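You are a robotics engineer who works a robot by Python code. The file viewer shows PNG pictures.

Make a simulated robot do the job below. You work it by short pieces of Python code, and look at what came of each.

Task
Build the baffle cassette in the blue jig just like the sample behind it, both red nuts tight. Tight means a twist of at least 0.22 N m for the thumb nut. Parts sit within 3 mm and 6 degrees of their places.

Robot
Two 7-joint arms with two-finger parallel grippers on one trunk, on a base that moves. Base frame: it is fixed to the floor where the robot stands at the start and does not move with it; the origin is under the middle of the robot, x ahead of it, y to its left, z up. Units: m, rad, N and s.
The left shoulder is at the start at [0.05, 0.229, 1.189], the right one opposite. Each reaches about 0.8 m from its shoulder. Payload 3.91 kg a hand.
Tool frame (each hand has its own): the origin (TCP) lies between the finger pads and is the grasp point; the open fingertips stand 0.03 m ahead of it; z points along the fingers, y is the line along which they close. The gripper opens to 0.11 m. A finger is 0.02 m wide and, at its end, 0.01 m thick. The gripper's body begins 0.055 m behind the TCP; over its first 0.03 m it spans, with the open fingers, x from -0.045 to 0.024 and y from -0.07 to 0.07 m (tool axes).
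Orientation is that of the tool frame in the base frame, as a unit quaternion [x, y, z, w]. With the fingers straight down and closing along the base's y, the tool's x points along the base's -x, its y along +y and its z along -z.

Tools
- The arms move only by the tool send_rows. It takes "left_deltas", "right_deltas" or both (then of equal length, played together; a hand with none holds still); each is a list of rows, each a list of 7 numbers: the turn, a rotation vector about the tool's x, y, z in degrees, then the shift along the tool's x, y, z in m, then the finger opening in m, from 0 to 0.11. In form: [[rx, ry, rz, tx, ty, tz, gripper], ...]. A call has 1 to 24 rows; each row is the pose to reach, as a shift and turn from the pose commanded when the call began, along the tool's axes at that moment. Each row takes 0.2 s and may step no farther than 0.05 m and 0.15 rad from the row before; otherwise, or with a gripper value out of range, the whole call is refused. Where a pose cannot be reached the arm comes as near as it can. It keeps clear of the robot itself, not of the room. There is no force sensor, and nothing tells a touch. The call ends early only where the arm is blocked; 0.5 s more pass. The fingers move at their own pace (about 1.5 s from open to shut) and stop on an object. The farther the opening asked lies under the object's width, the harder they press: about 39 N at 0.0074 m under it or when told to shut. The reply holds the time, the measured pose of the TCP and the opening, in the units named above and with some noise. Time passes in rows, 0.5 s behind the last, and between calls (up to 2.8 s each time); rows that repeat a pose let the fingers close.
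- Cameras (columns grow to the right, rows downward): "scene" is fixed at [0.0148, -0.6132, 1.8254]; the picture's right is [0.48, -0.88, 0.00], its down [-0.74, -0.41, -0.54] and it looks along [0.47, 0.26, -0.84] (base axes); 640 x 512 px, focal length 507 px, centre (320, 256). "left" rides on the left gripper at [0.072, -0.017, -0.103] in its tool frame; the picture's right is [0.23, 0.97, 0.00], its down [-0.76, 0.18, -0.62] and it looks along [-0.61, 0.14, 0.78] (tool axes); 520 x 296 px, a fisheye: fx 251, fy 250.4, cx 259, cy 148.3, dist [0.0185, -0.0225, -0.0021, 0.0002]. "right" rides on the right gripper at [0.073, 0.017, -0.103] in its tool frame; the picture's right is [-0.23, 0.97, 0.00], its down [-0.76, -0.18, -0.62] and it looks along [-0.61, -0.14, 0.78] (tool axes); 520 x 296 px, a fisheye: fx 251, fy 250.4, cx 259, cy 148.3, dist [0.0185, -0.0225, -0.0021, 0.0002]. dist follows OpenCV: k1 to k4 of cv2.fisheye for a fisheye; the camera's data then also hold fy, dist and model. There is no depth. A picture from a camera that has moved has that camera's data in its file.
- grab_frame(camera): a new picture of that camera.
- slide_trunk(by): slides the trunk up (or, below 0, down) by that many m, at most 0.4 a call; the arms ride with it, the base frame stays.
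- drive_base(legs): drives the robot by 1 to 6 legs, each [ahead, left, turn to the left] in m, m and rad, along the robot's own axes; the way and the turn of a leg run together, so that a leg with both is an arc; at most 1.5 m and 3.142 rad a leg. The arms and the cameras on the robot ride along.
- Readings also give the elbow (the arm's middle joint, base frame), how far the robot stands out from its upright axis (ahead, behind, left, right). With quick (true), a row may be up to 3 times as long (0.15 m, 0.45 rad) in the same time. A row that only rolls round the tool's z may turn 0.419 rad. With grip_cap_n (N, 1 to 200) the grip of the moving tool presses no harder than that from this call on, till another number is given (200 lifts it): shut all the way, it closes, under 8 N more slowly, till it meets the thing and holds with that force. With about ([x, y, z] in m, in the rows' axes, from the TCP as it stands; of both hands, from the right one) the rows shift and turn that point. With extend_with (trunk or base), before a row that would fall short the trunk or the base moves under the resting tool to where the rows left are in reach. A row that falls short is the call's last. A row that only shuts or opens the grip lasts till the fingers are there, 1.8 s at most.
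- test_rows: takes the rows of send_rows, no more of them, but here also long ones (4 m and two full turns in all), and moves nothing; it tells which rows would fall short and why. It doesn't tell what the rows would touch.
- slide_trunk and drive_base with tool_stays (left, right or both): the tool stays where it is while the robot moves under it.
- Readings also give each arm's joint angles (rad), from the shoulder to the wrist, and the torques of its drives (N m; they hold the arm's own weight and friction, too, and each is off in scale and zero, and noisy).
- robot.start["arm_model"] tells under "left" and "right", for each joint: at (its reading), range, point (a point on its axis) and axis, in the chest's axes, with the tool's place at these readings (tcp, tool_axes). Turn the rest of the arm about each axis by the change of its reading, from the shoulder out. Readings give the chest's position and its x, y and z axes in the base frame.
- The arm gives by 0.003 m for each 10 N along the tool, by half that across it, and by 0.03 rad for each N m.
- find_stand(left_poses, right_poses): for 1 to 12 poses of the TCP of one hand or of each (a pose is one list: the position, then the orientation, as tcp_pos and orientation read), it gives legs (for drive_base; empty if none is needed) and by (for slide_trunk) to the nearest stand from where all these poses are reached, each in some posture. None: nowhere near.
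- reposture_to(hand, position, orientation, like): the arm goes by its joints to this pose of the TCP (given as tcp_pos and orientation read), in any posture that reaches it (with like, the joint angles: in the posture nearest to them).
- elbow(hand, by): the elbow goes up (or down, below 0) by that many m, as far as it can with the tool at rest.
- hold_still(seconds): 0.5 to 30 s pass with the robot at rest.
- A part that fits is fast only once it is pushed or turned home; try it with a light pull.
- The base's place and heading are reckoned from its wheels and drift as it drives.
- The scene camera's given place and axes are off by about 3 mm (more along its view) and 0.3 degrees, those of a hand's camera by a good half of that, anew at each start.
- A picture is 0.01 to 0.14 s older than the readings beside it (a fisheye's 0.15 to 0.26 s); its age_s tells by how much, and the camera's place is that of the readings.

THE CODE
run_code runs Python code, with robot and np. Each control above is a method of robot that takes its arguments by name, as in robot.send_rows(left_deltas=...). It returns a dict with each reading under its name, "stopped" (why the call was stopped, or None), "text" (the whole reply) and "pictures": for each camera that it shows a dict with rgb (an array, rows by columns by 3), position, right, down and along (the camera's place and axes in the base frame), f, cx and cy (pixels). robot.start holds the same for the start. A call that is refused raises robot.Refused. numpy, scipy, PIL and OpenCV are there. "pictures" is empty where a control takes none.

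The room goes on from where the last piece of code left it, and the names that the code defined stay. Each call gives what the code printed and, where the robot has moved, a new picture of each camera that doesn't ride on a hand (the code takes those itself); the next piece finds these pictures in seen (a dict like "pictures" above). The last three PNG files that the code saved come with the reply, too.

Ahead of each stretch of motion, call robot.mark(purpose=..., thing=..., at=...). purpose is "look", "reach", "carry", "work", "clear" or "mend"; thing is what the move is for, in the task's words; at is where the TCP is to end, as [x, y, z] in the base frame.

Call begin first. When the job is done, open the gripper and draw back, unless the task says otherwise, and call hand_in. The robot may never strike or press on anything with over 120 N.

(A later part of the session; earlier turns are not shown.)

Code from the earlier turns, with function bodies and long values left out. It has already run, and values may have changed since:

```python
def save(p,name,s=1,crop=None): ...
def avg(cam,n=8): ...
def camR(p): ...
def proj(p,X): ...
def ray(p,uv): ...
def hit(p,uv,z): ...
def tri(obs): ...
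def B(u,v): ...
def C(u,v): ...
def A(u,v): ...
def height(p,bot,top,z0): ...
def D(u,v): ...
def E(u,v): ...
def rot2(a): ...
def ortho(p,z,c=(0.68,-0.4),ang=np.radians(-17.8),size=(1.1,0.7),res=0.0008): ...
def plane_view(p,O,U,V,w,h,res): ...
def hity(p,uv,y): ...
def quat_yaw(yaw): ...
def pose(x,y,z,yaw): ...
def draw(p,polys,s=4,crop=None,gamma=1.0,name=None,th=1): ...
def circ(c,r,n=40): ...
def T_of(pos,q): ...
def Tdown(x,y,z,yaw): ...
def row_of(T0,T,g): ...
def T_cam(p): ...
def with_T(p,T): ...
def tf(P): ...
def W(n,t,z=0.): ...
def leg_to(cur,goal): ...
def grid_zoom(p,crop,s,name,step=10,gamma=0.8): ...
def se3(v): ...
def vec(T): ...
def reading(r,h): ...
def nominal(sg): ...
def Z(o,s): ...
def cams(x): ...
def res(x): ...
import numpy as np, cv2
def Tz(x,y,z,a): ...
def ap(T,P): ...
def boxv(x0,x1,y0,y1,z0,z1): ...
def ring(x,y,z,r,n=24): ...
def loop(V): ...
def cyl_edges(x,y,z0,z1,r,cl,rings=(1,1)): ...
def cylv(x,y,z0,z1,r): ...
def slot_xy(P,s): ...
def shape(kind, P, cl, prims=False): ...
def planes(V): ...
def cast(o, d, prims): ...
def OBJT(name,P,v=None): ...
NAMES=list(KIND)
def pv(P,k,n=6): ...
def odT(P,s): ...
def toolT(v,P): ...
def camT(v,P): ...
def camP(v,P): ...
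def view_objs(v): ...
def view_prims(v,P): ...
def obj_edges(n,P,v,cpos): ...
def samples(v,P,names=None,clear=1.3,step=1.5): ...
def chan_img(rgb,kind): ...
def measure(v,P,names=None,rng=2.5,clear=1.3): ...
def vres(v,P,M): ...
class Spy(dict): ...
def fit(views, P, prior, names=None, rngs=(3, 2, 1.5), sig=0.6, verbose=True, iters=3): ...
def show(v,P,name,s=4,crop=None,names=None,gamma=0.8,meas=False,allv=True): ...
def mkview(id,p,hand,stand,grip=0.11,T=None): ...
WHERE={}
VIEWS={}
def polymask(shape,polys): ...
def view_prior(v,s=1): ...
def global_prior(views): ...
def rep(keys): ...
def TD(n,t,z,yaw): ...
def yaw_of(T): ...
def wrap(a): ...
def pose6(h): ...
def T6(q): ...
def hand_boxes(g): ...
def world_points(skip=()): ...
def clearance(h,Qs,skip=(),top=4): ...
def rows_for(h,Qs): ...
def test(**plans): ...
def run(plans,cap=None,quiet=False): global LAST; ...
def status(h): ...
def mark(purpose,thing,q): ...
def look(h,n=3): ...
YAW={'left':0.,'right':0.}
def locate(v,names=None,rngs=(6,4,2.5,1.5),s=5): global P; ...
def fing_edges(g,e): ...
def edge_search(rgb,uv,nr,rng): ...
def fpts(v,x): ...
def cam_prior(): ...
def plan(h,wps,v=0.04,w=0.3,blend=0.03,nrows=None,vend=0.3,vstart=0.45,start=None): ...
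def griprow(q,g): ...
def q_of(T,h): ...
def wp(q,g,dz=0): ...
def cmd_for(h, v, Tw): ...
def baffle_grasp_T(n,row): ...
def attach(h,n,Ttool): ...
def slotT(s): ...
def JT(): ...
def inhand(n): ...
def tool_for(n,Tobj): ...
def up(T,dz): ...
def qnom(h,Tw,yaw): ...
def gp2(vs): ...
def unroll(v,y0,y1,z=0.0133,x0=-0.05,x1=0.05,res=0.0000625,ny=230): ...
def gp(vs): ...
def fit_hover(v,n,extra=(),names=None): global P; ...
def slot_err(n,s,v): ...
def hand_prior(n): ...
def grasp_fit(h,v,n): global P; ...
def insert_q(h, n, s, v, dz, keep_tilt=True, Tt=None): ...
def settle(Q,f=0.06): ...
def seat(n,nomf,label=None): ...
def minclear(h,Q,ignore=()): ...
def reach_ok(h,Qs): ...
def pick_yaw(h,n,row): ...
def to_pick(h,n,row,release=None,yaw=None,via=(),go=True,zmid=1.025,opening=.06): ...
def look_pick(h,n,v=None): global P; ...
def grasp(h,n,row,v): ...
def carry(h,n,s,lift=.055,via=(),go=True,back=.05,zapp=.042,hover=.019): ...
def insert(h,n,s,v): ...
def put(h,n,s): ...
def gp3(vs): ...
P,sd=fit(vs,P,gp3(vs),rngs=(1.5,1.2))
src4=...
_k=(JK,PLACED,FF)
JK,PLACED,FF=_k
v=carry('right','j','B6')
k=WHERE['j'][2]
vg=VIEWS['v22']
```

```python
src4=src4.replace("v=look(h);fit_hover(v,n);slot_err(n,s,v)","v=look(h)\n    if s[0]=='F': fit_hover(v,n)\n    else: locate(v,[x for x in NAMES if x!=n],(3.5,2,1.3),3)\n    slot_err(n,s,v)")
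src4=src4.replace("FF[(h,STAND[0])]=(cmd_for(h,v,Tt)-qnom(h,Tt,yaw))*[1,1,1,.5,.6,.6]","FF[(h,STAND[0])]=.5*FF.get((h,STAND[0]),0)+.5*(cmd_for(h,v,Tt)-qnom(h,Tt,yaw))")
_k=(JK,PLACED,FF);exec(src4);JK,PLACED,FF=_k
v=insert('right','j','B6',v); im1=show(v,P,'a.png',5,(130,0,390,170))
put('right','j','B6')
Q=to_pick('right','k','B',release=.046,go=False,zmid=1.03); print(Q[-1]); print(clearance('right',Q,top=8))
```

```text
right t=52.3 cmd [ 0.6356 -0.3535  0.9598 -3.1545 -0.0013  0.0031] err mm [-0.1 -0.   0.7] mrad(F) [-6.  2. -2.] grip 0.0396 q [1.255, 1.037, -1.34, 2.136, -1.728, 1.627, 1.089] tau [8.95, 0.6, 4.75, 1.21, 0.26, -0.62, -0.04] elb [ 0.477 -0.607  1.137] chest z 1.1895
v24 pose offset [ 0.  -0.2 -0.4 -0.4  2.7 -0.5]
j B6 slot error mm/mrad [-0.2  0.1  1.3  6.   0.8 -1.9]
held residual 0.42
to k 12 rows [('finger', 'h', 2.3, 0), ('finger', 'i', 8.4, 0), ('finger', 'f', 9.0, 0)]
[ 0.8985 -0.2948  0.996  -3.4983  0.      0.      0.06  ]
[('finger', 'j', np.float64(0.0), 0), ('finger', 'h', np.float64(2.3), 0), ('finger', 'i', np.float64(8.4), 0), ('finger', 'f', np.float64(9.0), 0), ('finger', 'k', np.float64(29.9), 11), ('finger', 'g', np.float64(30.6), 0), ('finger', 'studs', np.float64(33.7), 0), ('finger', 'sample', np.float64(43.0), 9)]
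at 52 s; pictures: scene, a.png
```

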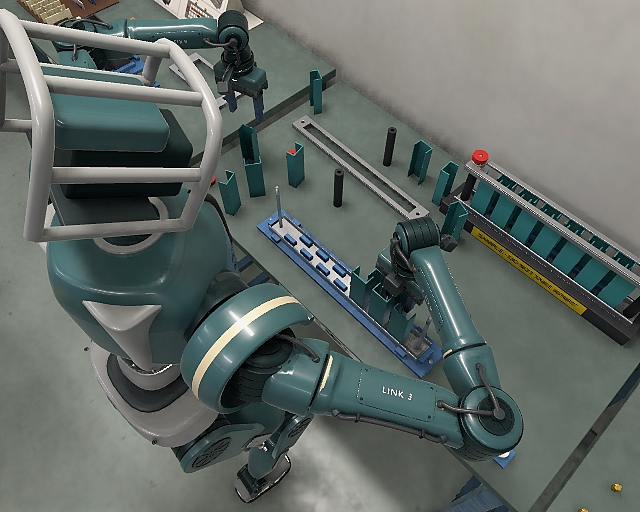

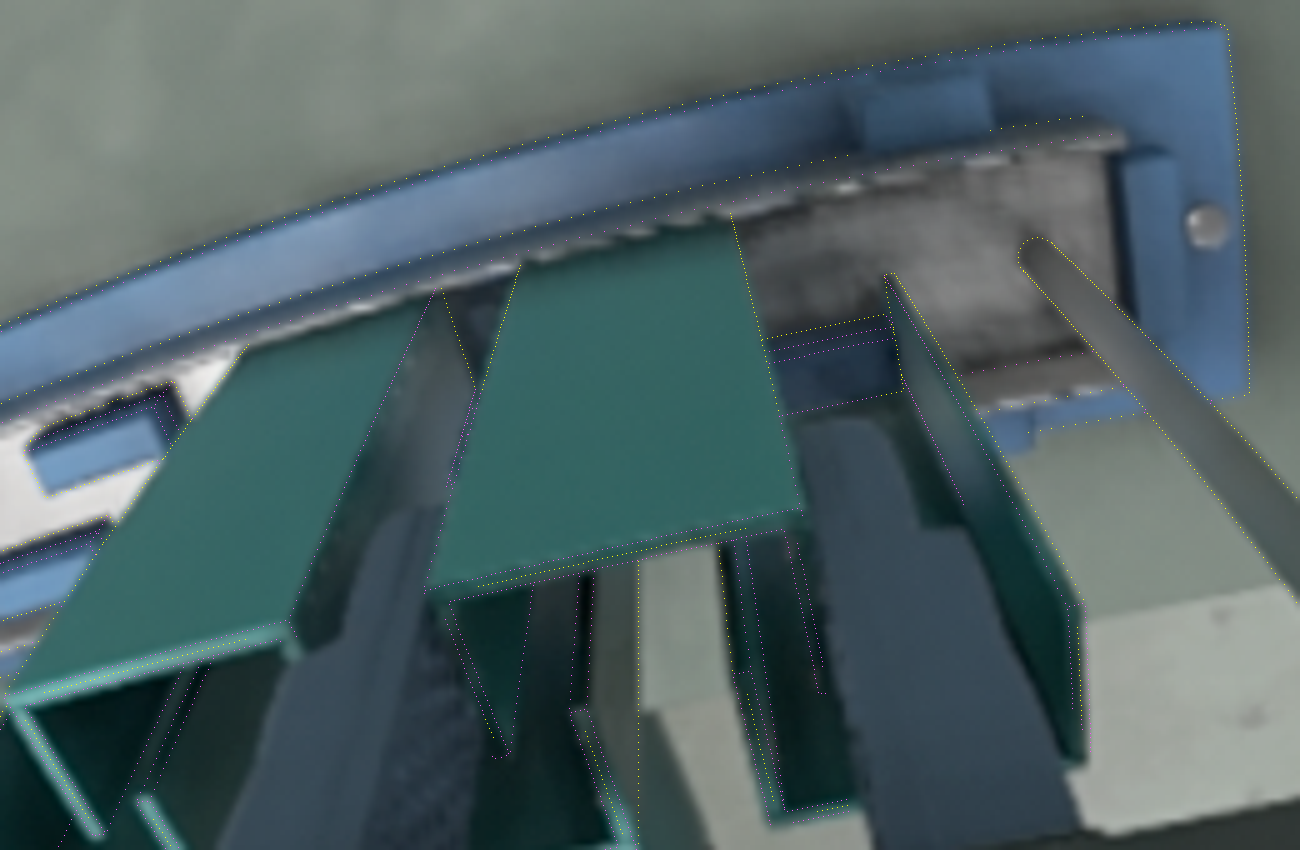

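```python
vk=to_pick('right','k','B',release=.046,zmid=1.03)
show(vk,P,'a.png',3)
YAW['left']=pose6('left')[3]
v=look_pick('left','c')
v=grasp('left','c','F',v)
show(v,P,'b.png',3)
Q=carry('left','c','F1',go=False); Q=carry('left','c','F1',go=False,lift=.14)
```

```text
to k 12 rows [('finger', 'h', 2.3, 0), ('finger', 'i', 8.4, 0), ('finger', 'f', 9.0, 0)]
right t=55.6 cmd [ 0.8985 -0.2948  0.996  -3.4983  0.      0.    ] err mm [-0.2 -0.6  0. ] mrad(F) [-2.  2.  1.] grip 0.0593 q [1.508, 0.218, -1.37, 0.649, -1.758, 1.635, 0.77] tau [18.26, 0.21, 3.43, 1.33, -0.07, -0.11, 0.07] elb [ 0.62  -0.401  1.17 ] chest z 1.1852
v25 view [-1.4  0.5  0.3  2.4 -1.9 -1.7] k moved [ 0.3 -0.1  0.7] pts 89 med 0.09
v26 view [ 1.2 -2.  -0.1 -0.9 -0.8  0.1] c moved [-0.1  0.  10.5] pts 93 med 0.18
grasp [ -0.9   6.9 -74.3  43.1   0.1   2.4] [('finger', 'c', 10.3, 4), ('finger', 'b', 61.3, 4), ('body', 'c', 62.7, 4)]
left t=58.1 cmd [0.7129 0.222  0.9457 0.3613 0.0001 0.0024] err mm [-0.6  0.8  0.3] mrad(F) [ 3.  1. -1.] grip 0.0396 q [1.574, 1.129, -1.747, 1.754, -1.6, 1.403, -2.149] tau [13.67, 1.17, 6.36, -0.31, 0.03, 0.05, 0.15] elb [0.462 0.378 1.189] chest z 1.1914
v27 view [ 1.4 -2.1 -0.2  0.9 -1.6 -1.8] moved [-0.2 -0.1 -0.3] in tool [  0.   -0.7 127.3] axis [   -0.5     2.  -1000. ] x [1000.   -1.   -0.]
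carry c F1 24 rows [('held', 'b', 0.0, 7), ('finger', 'studs', 9.1, 23), ('held', 'stops', 14.9, 23)]
carry c F1 28 rows [('finger', 'studs', 9.1, 27), ('held', 'stops', 14.9, 27), ('held', 'b', 20.3, 11)]
at 58 s; pictures: scene, a.png, b.png
```

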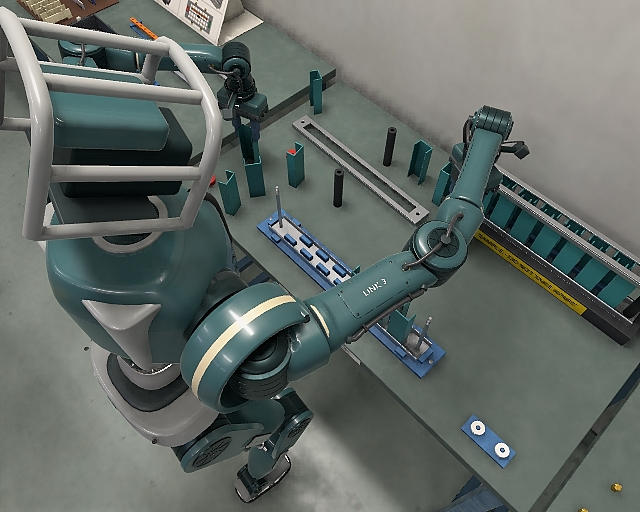

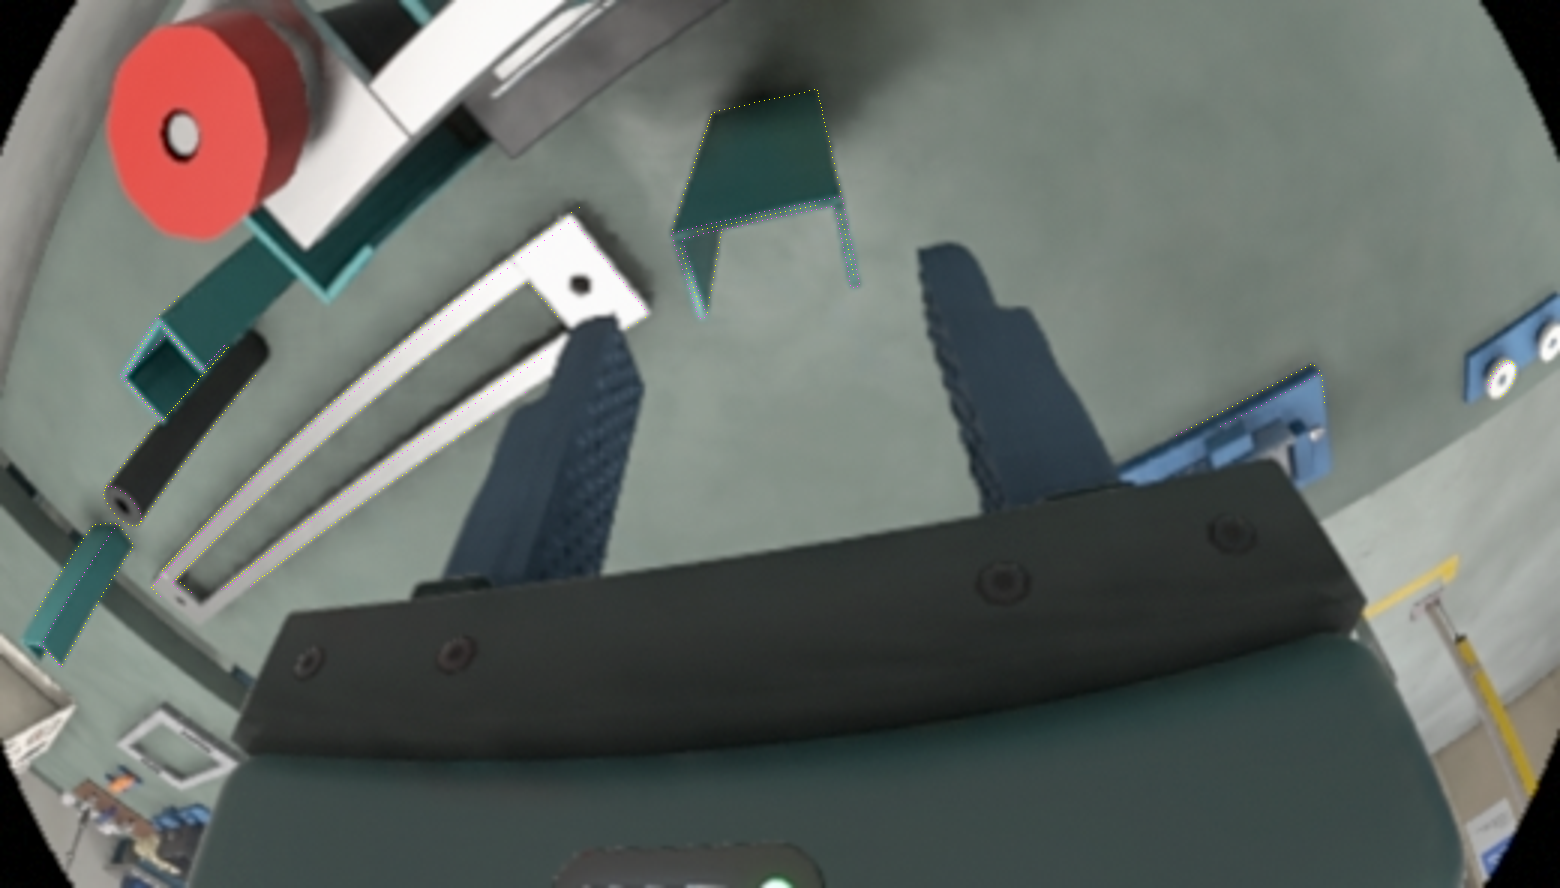

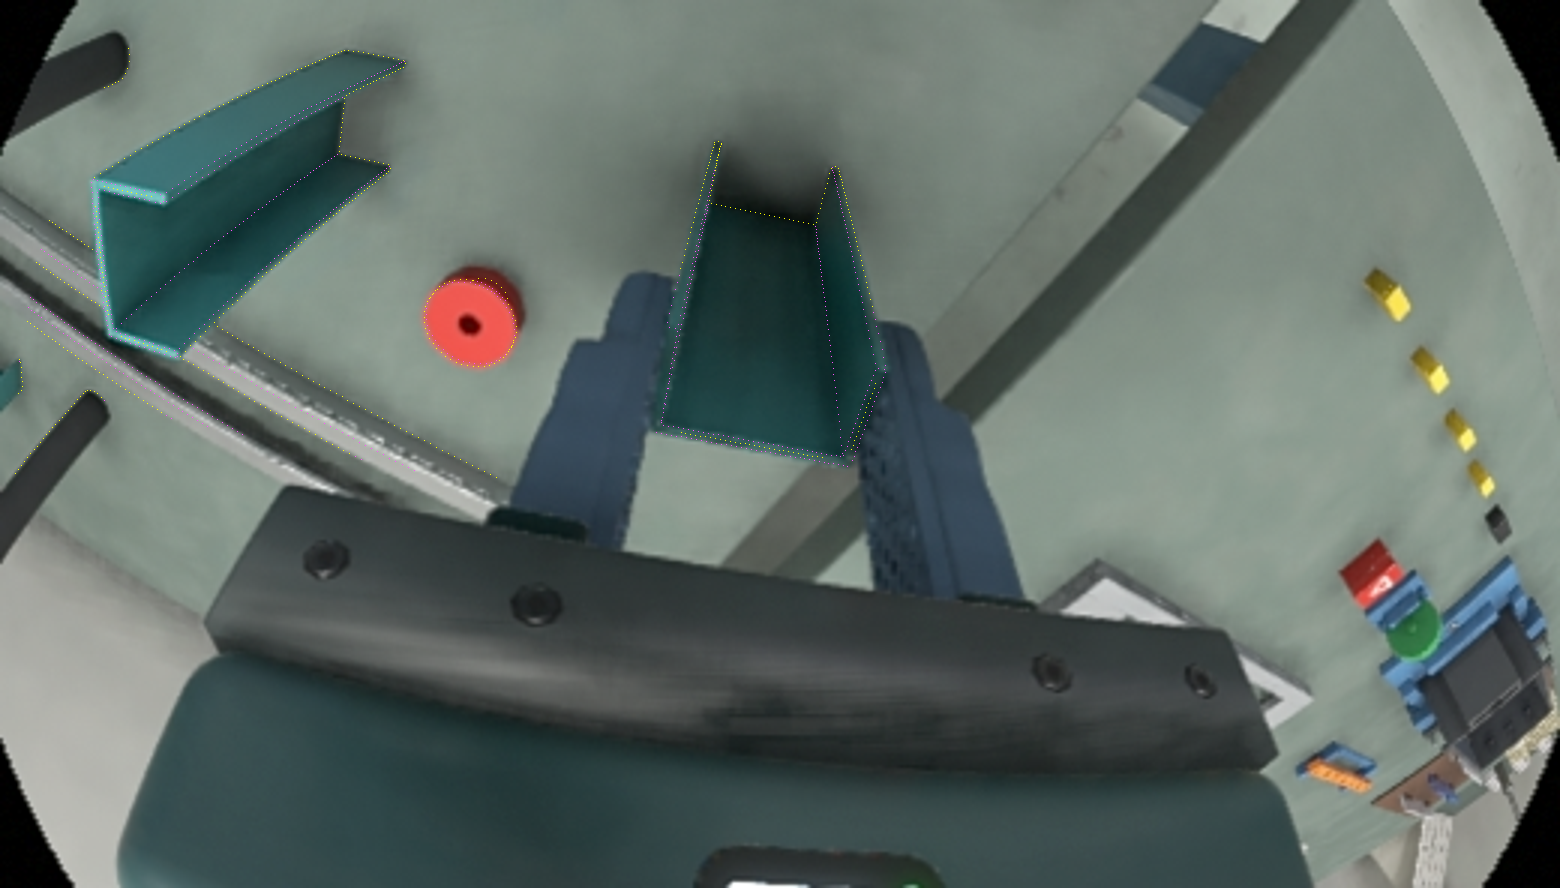

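```python
src4=src4.replace("back=.05,zapp=.042,hover=.019):","back=.05,zapp=.042,hover=.019,y1=0,y2=0):").replace("ws=[(q0[0],q0[1],z1,q0[3],g)]","ws=[(q0[0],q0[1],z1,q0[3]+y1,g)]").replace("max(zc,z1 if not via else zc),q[3],g","max(zc,z1 if not via else zc),q[3]-y2,g")
_k=(JK,PLACED,FF);exec(src4);JK,PLACED,FF=_k
Q=carry('left','c','F1',go=False,lift=.14,y1=.5,y2=.3)
v=carry('left','c','F1',lift=.14,y1=.5,y2=.3,hover=.021)
show(v,P,'a.png',6,(130,0,390,170))
```

```text
carry c F1 23 rows [('finger', 'studs', 9.1, 22), ('held', 'stops', 14.9, 22), ('held', 'b', 20.4, 9)]
carry c F1 23 rows [('finger', 'studs', 9.1, 22), ('held', 'stops', 16.8, 22), ('held', 'b', 20.4, 9)]
left t=63.3 cmd [ 0.6155 -0.0478  0.9813  3.1444 -0.002   0.0005] err mm [-0.1 -0.2  1.3] mrad(F) [-8. -2.  3.] grip 0.0396 q [1.78, 0.517, -1.859, 2.089, -1.501, 1.314, 1.546] tau [16.24, 1.54, 6.35, -0.8, 0.05, 0.1, 0.12] elb [0.586 0.243 1.244] chest z 1.1919
v28 view [ 0.1  1.1  0.5  0.2 -0.9 -1.2] in hand [ 0.2  0.1  0.1  1.3  2.3 -0.6]
c F1 slot error mm/mrad [ 0.6 -1.9 21.1 -4.8 -2.3  3.5]
at 63 s; pictures: scene, a.png
```

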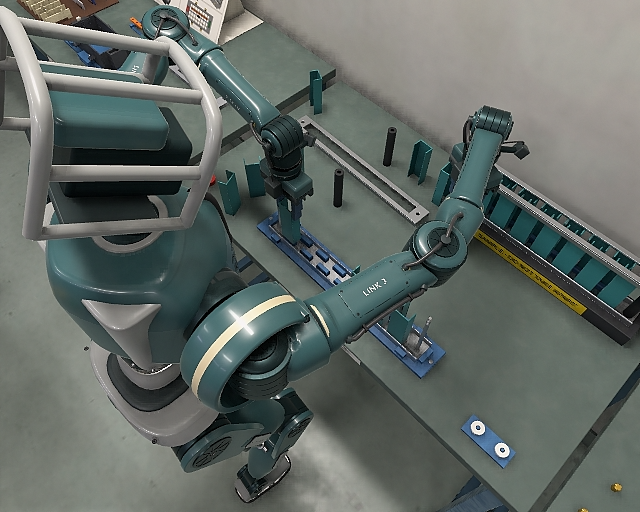

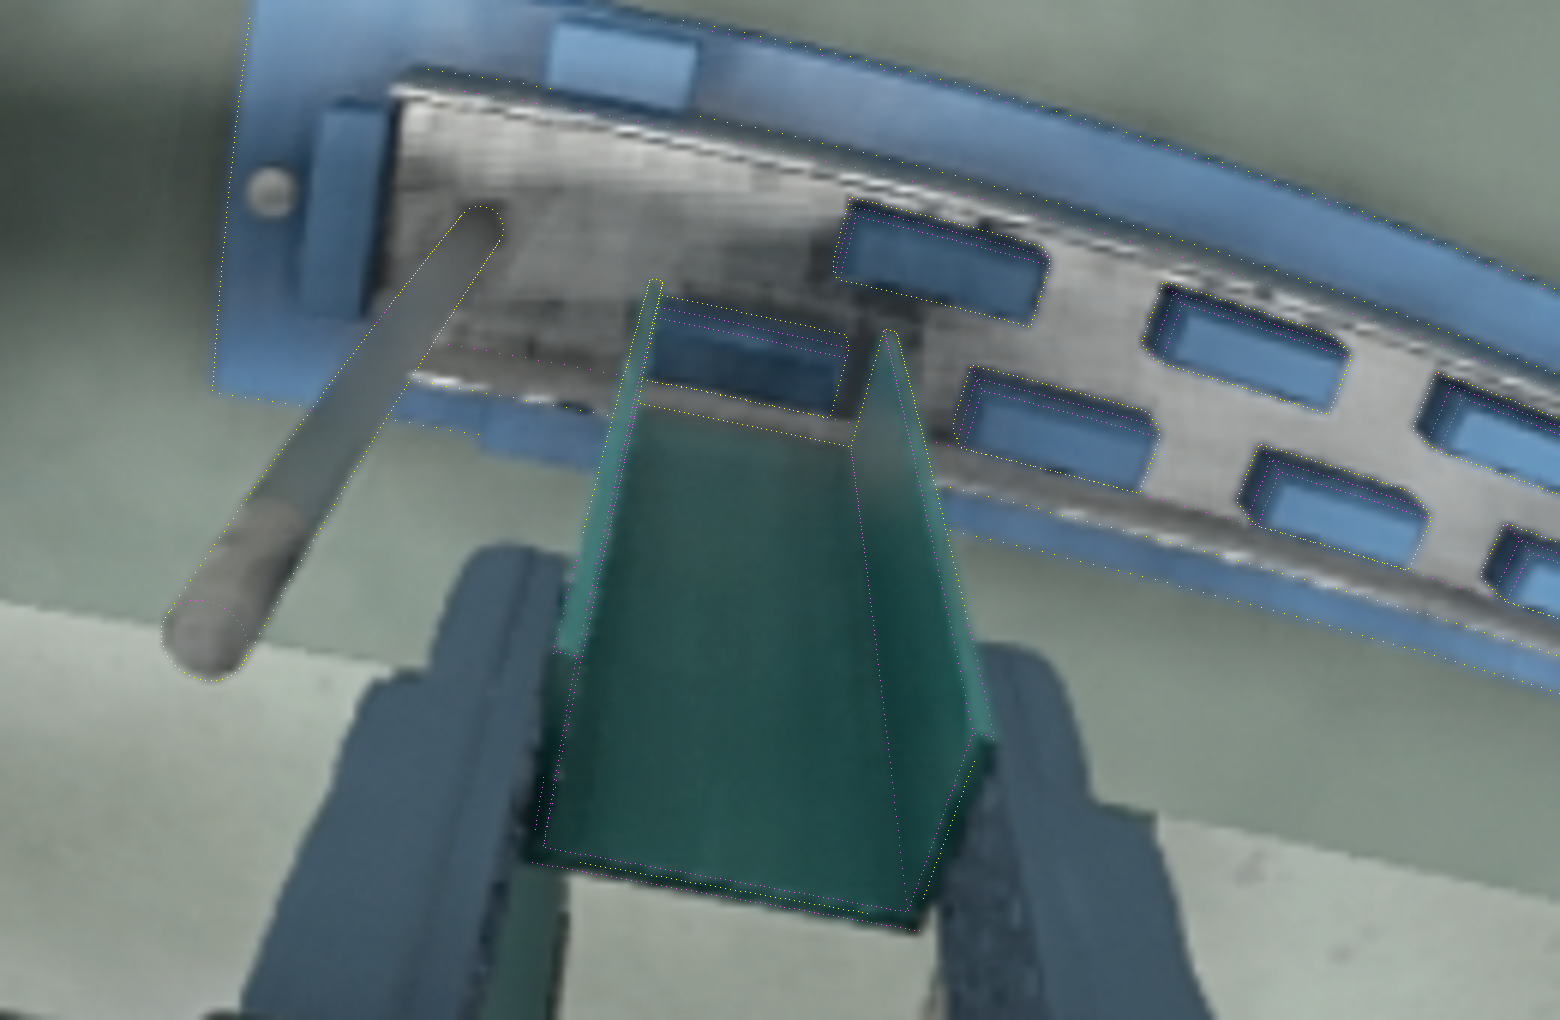

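```python
v=insert('left','c','F1',v); im1=show(v,P,'a.png',5,(130,0,390,170))
put('left','c','F1')
v=to_pick('left','b','F',release=.046,zmid=1.035)
show(v,P,'b.png',3)
```

```text
left t=64.7 cmd [ 0.6151 -0.0464  0.9601  3.142   0.0013  0.0021] err mm [-0.8 -0.6  0.4] mrad(F) [-7. -5.  5.] grip 0.0396 q [1.74, 0.51, -1.89, 2.084, -1.557, 1.29, 1.557] tau [14.07, 0.97, 5.8, 0.29, 0.41, 0.1, 0.15] elb [0.588 0.244 1.233] chest z 1.1919
v29 pose offset [ 0.4  1.5 -0.8  2.  -1.1 -1. ]
c F1 slot error mm/mrad [ 0.6 -0.4  1.3  1.6 -2.4  4. ]
held residual 0.25
to b 12 rows [('finger', 'studs', 4.4, 0), ('finger', 'b', 29.9, 11), ('finger', 'a', 33.1, 11)]
left t=68.2 cmd [0.6561 0.1296 0.996  4.1656 0.     0.    ] err mm [-0.7 -1.1 -0.4] mrad(F) [3. 2. 2.] grip 0.0595 q [1.887, 1.044, -1.96, 2.077, -1.489, 1.398, 2.023] tau [12.71, -0.96, 6.23, -0.65, -0.13, 0.03, 0.21] elb [0.475 0.366 1.234] chest z 1.1911
v30 view [-0.4  1.2 -0.9 -2.8  0.3  0.2] b moved [ 0.2  0.2 -2.5] pts 111 med 0.23
at 68 s; pictures: scene, a.png, b.png
```

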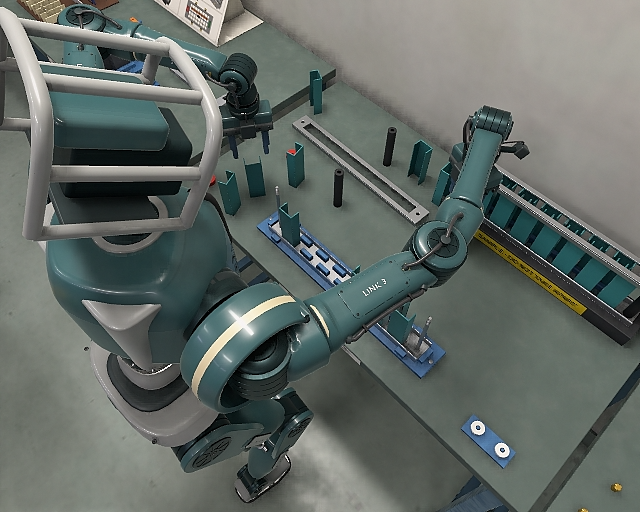

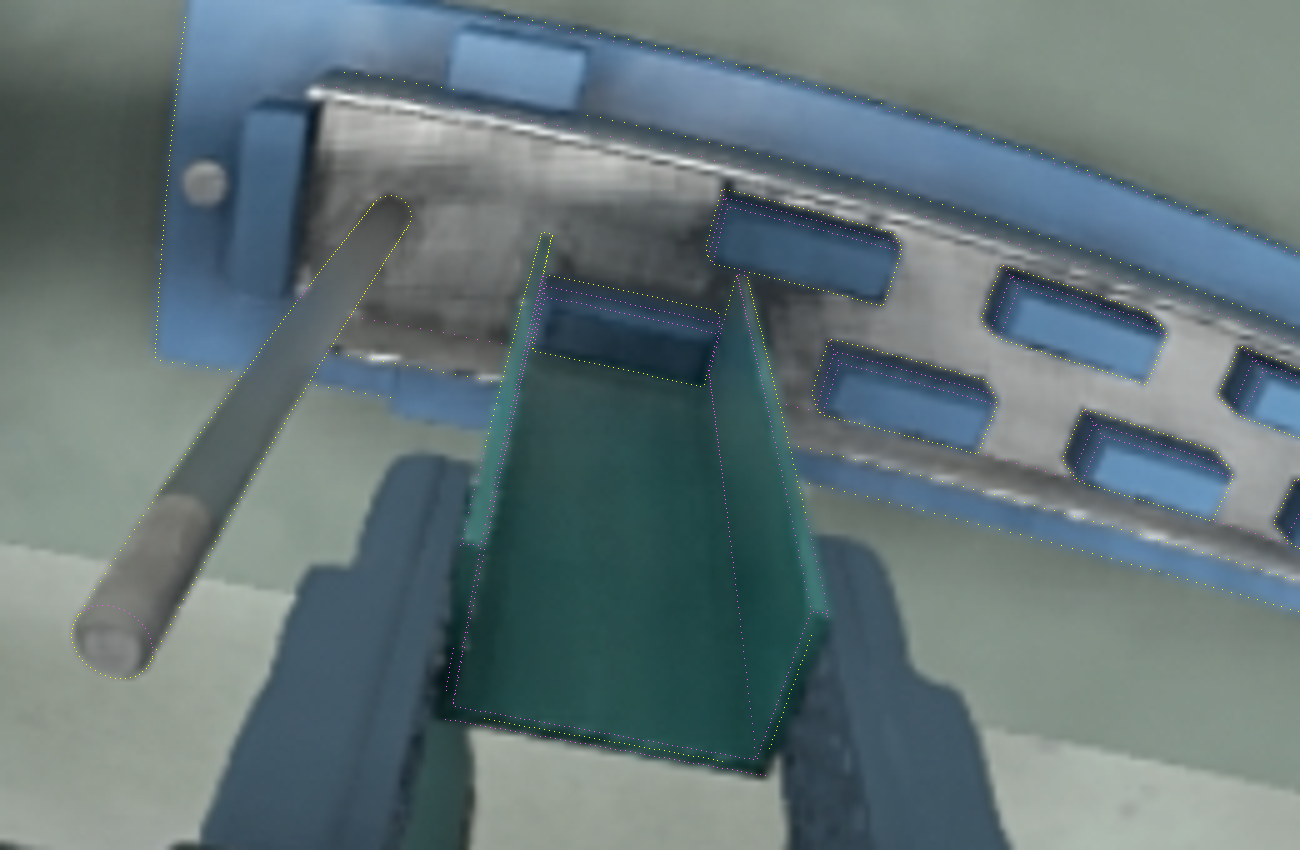

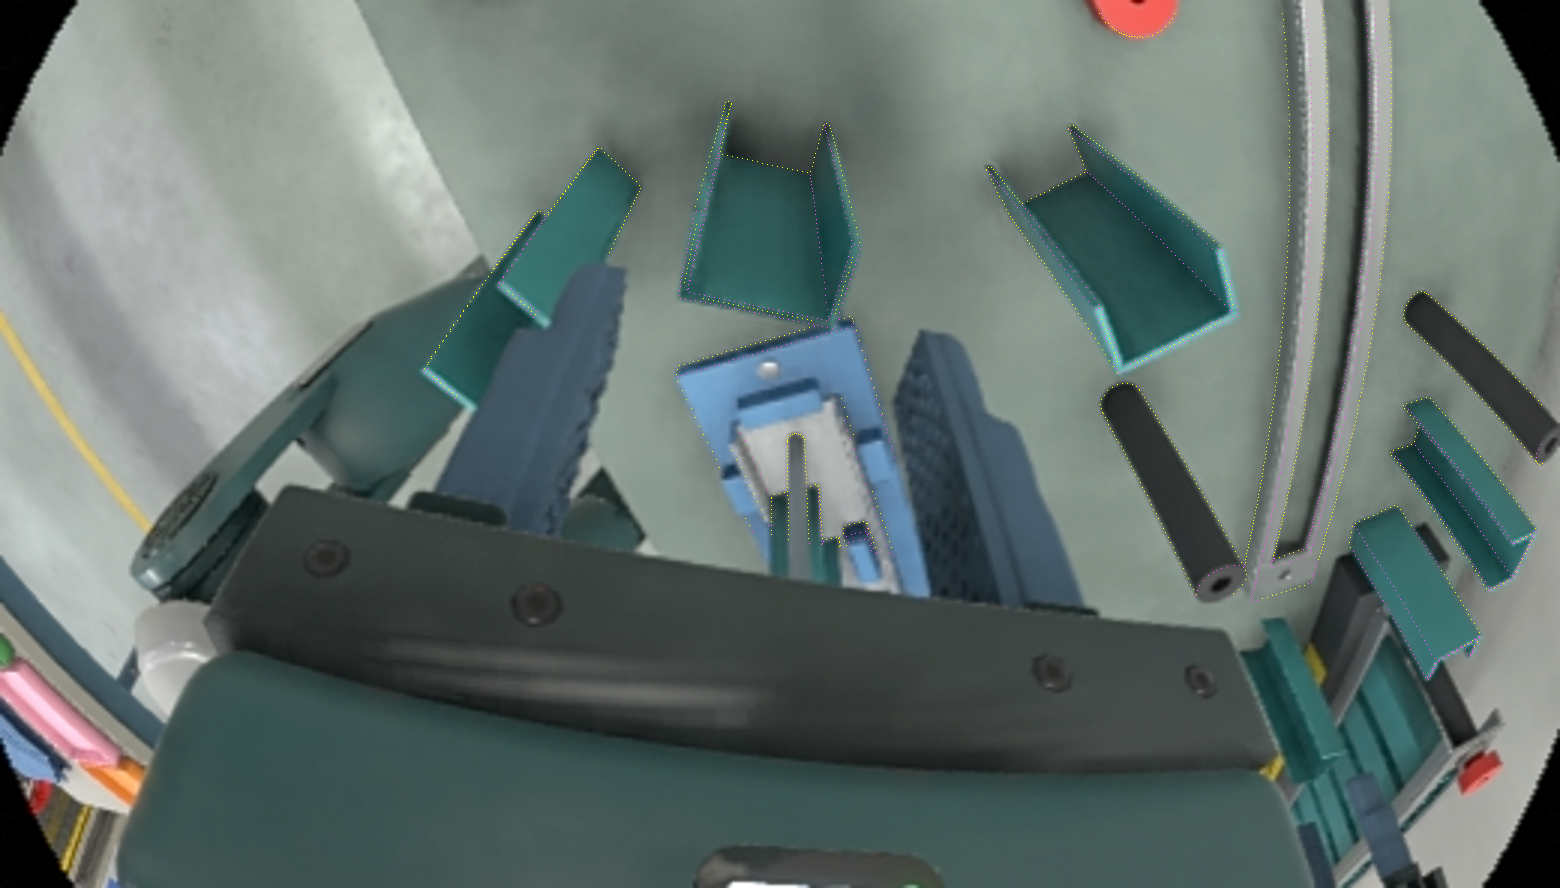

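```python
v=grasp('left','b','F',v)
kw=dict(via=[(0.69,0.04,1.003,.55)],back=.065)
Q=carry('left','b','F2',go=False,**kw)
assert minclear('left',Q[:-4],('blocks','chan','plate','stops'))[0][2]>12
v=carry('left','b','F2',**kw)
show(v,P,'a.png',6,(130,0,390,170))
```

```text
grasp [  0.3   2.1 -51.2  -2.5  -0.5   0.1] [('finger', 'b', 9.5, 3), ('finger', 'a', 16.4, 3), ('finger', 'd', 38.8, 3)]
left t=70.5 cmd [ 0.6564  0.1317  0.9447  4.1631 -0.0005  0.0001] err mm [-0.5 -1.4  0.7] mrad(F) [ 3. -0.  2.] grip 0.0396 q [1.772, 1.03, -2.004, 2.056, -1.602, 1.295, 2.035] tau [13.13, -0.22, 6.08, -0.66, -0.03, 0.02, 0.14] elb [0.485 0.366 1.218] chest z 1.1911
v31 view [-1.6  1.   0.2 -4.   1.3  0.9] moved [-0.  -0.   7.3] in tool [  0.2  -0.7 125.5] axis [    3.1     2.6 -1000. ] x [1000.   -8.    3.]
carry b F2 13 rows [('finger', 'c', 5.4, 11), ('held', 'c', 15.5, 11), ('finger', 'a', 23.9, 0)]
carry b F2 13 rows [('finger', 'c', 5.4, 11), ('held', 'c', 15.5, 11), ('finger', 'a', 23.9, 0)]
left t=73.4 cmd [ 0.615  -0.1028  0.9774  3.136   0.0004 -0.0031] err mm [ 0.  -1.4 -1.4] mrad(F) [ 2. -1. -1.] grip 0.0396 q [1.752, 0.319, -1.833, 1.97, -1.492, 1.319, 1.616] tau [16.08, 1.05, 6.3, -0.94, -0.11, 0.05, 0.24] elb [0.608 0.186 1.242] chest z 1.1926
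v32 view [-0.1  1.1 -2.8 -0.5 -1.  -2.1] in hand [ 0.2 -0.1  0.1 -0.2  6.   0.8]
b F2 slot error mm/mrad [ 0.5 -1.3 21.2  4.4 -4.8 -1.4]
at 73 s; pictures: scene, a.png
```

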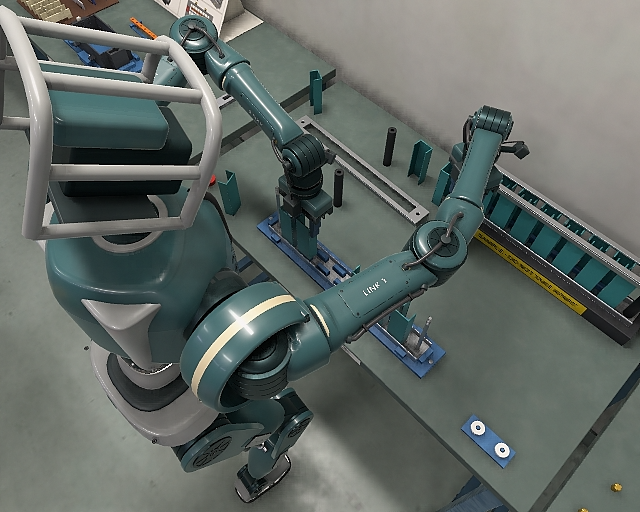

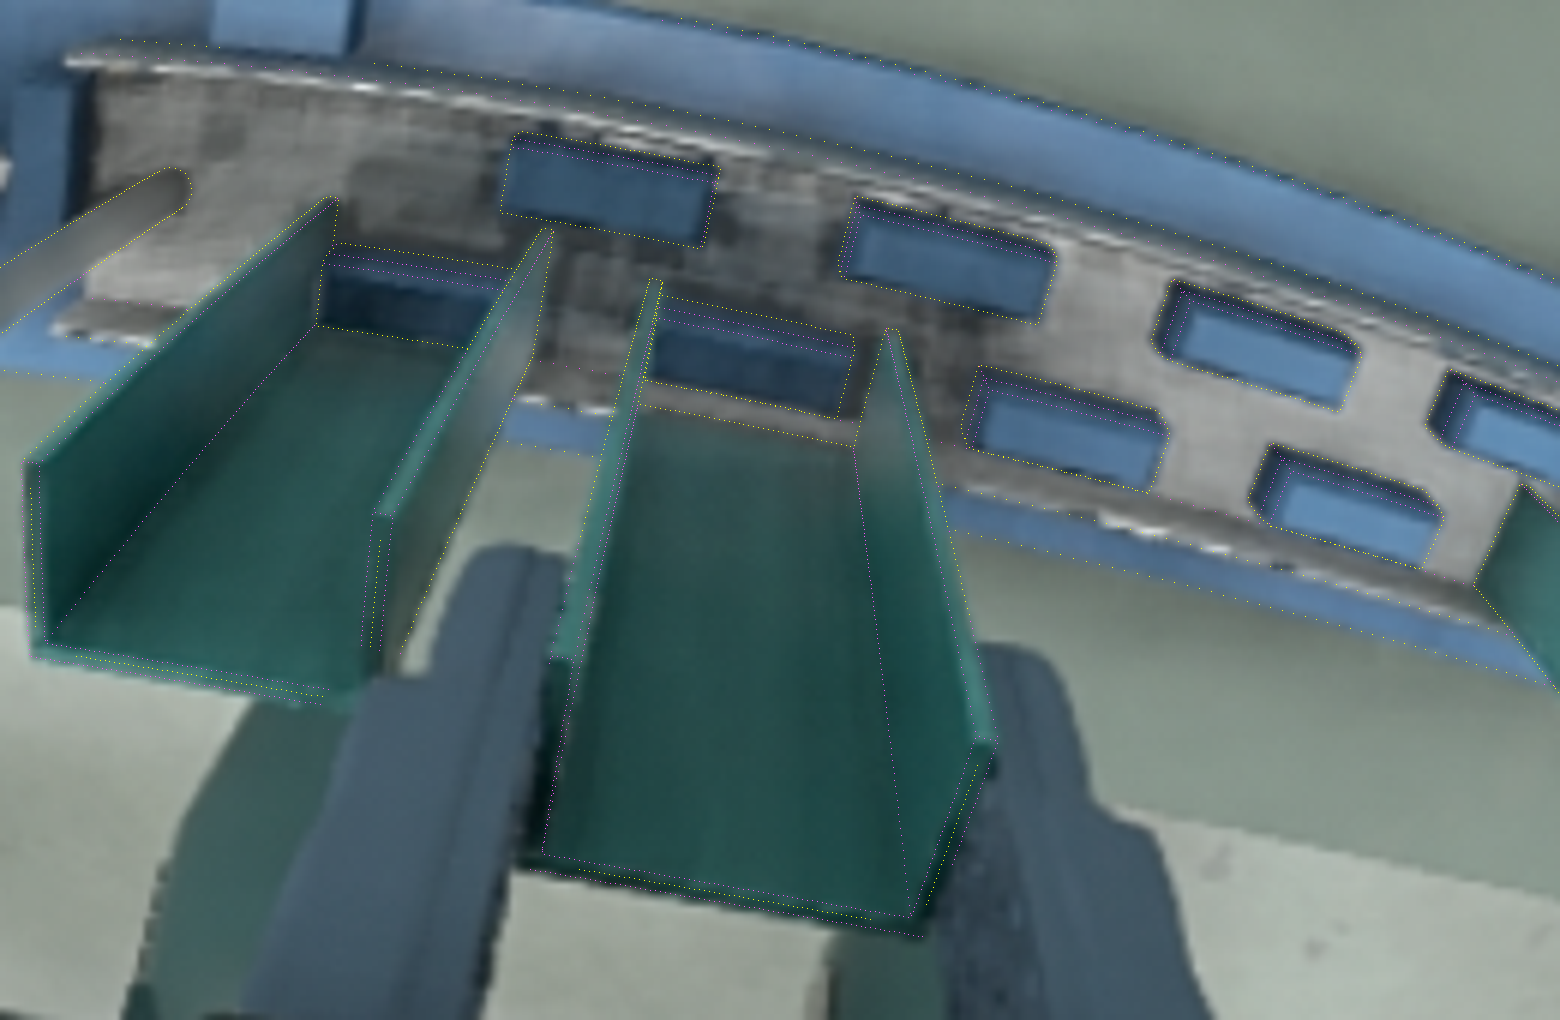

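```python
v=insert('left','b','F2',v); im1=show(v,P,'a.png',5,(130,0,390,170))
put('left','b','F2')
v=to_pick('left','d','F',release=.046,zmid=1.035)
show(v,P,'b.png',3)
```

```text
left t=74.9 cmd [ 0.6148 -0.1011  0.9562  3.1369 -0.0027  0.0003] err mm [ 0.1 -0.3  2.4] mrad(F) [-3. -3.  0.] grip 0.0396 q [1.737, 0.319, -1.876, 1.97, -1.524, 1.276, 1.618] tau [13.59, 1.48, 5.06, -0.33, 0.21, -0.02, 0.1] elb [0.606 0.188 1.235] chest z 1.1911
v33 pose offset [ 0.3  1.5 -0.1  3.2 -0.1 -0.3]
b F2 slot error mm/mrad [ 1.1  0.8  0.6  1.9 -5.4 -0.1]
held residual 0.46
to d 18 rows [('finger', 'c', 0.6, 0), ('finger', 'studs', 28.4, 6), ('finger', 'd', 29.9, 17)]
left t=79.2 cmd [0.7548 0.0893 0.996  4.9583 0.     0.    ] err mm [1.  1.5 0.5] mrad(F) [0. 0. 4.] grip 0.0599 q [1.859, 0.723, -1.986, 1.651, -1.368, 1.337, 2.683] tau [17.22, -0.16, 6.25, -1.59, -0.01, 0.03, 0.13] elb [0.548 0.301 1.251] chest z 1.1896
v34 view [-1.9 -1.1 -2.4 -2.5 -4.2  2.5] d moved [  0.    0.7 -14.7] pts 128 med 0.21
at 79 s; pictures: scene, a.png, b.png
```

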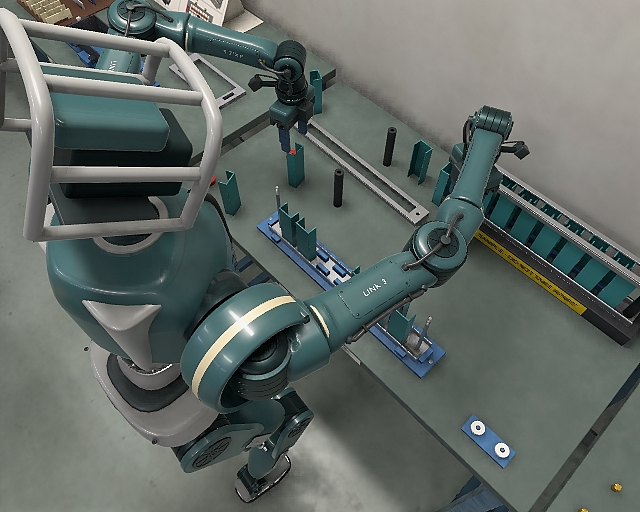

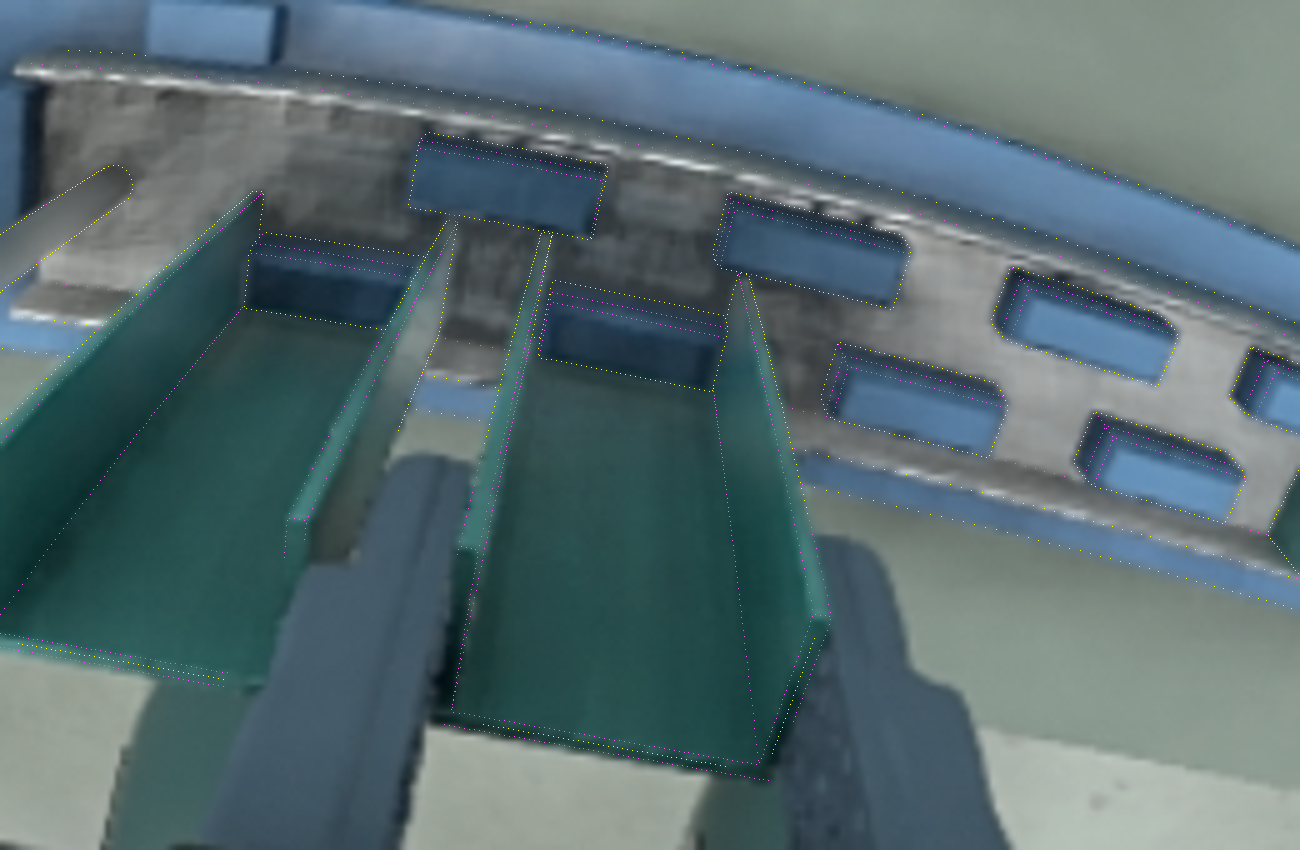

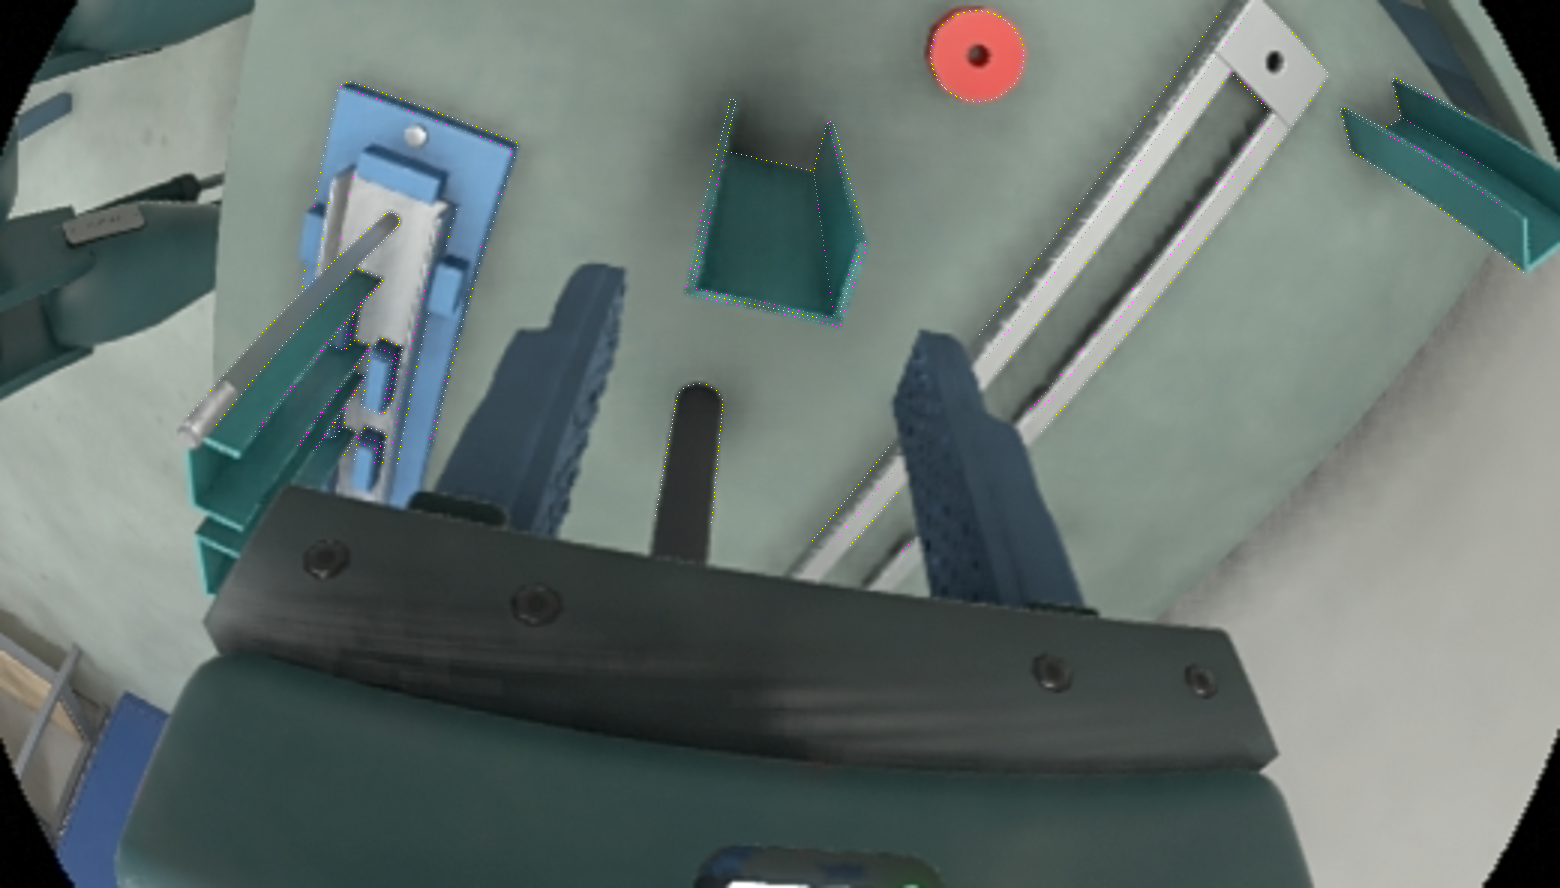

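```python
v=grasp('left','d','F',v)
kw=dict(via=[(0.705,-0.03,1.003,.45)],back=.06,y1=-.15)
Q=carry('left','d','F4',go=False,**kw)
assert minclear('left',Q[:-4],('blocks','chan','plate','stops'))[0][2]>12
v=carry('left','d','F4',**kw)
show(v,P,'a.png',6,(130,0,390,170))
```

```text
grasp [  0.4   1.8 -53.5 -14.7   2.2   1.5] [('finger', 'd', 9.7, 3), ('body', 'd', 59.5, 3), ('body', 'studs', 72.8, 3)]
left t=81.3 cmd [0.7552 0.091  0.9425 4.9436 0.0022 0.0015] err mm [-1.4 -0.1  1.3] mrad(F) [ 1. -1.  2.] grip 0.0398 q [1.758, 0.709, -2.018, 1.634, -1.442, 1.243, 2.679] tau [17.45, 0.24, 6.33, -1.04, -0.01, 0.04, 0.16] elb [0.555 0.294 1.228] chest z 1.1895
v35 view [-1.4 -0.6  0.4 -1.8 -4.4  1. ] moved [-0.9 -0.7  3.8] in tool [  0.4  -0.3 123.5] axis [   -3.7     1.3 -1000. ] x [1000.   -2.   -4.]
carry d F4 17 rows [('finger', 'g', 6.8, 15), ('held', 'g', 17.6, 13), ('finger', 'h', 35.1, 15)]
carry d F4 17 rows [('finger', 'g', 6.8, 15), ('held', 'g', 17.6, 13), ('finger', 'h', 35.1, 15)]
left t=85.0 cmd [ 0.6162 -0.213   0.9742  3.1416 -0.0006  0.0032] err mm [ 0.2 -0.7  1.3] mrad(F) [-4.  2. -1.] grip 0.0394 q [1.733, -0.026, -1.803, 1.648, -1.419, 1.319, 1.637] tau [16.24, 1.66, 6.5, -1.55, -0.1, 0.02, 0.2] elb [0.616 0.079 1.233] chest z 1.1897
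v36 view [ 0.3 -0.1 -0.7 -0.6 -0.7 -1. ] in hand [ 0.2 -0.1 -0.   0.4 -0.5 -1.8]
d F4 slot error mm/mrad [ 0.4  0.4 19.5 -3.8  3.4 -0.6]
at 85 s; pictures: scene, a.png
```

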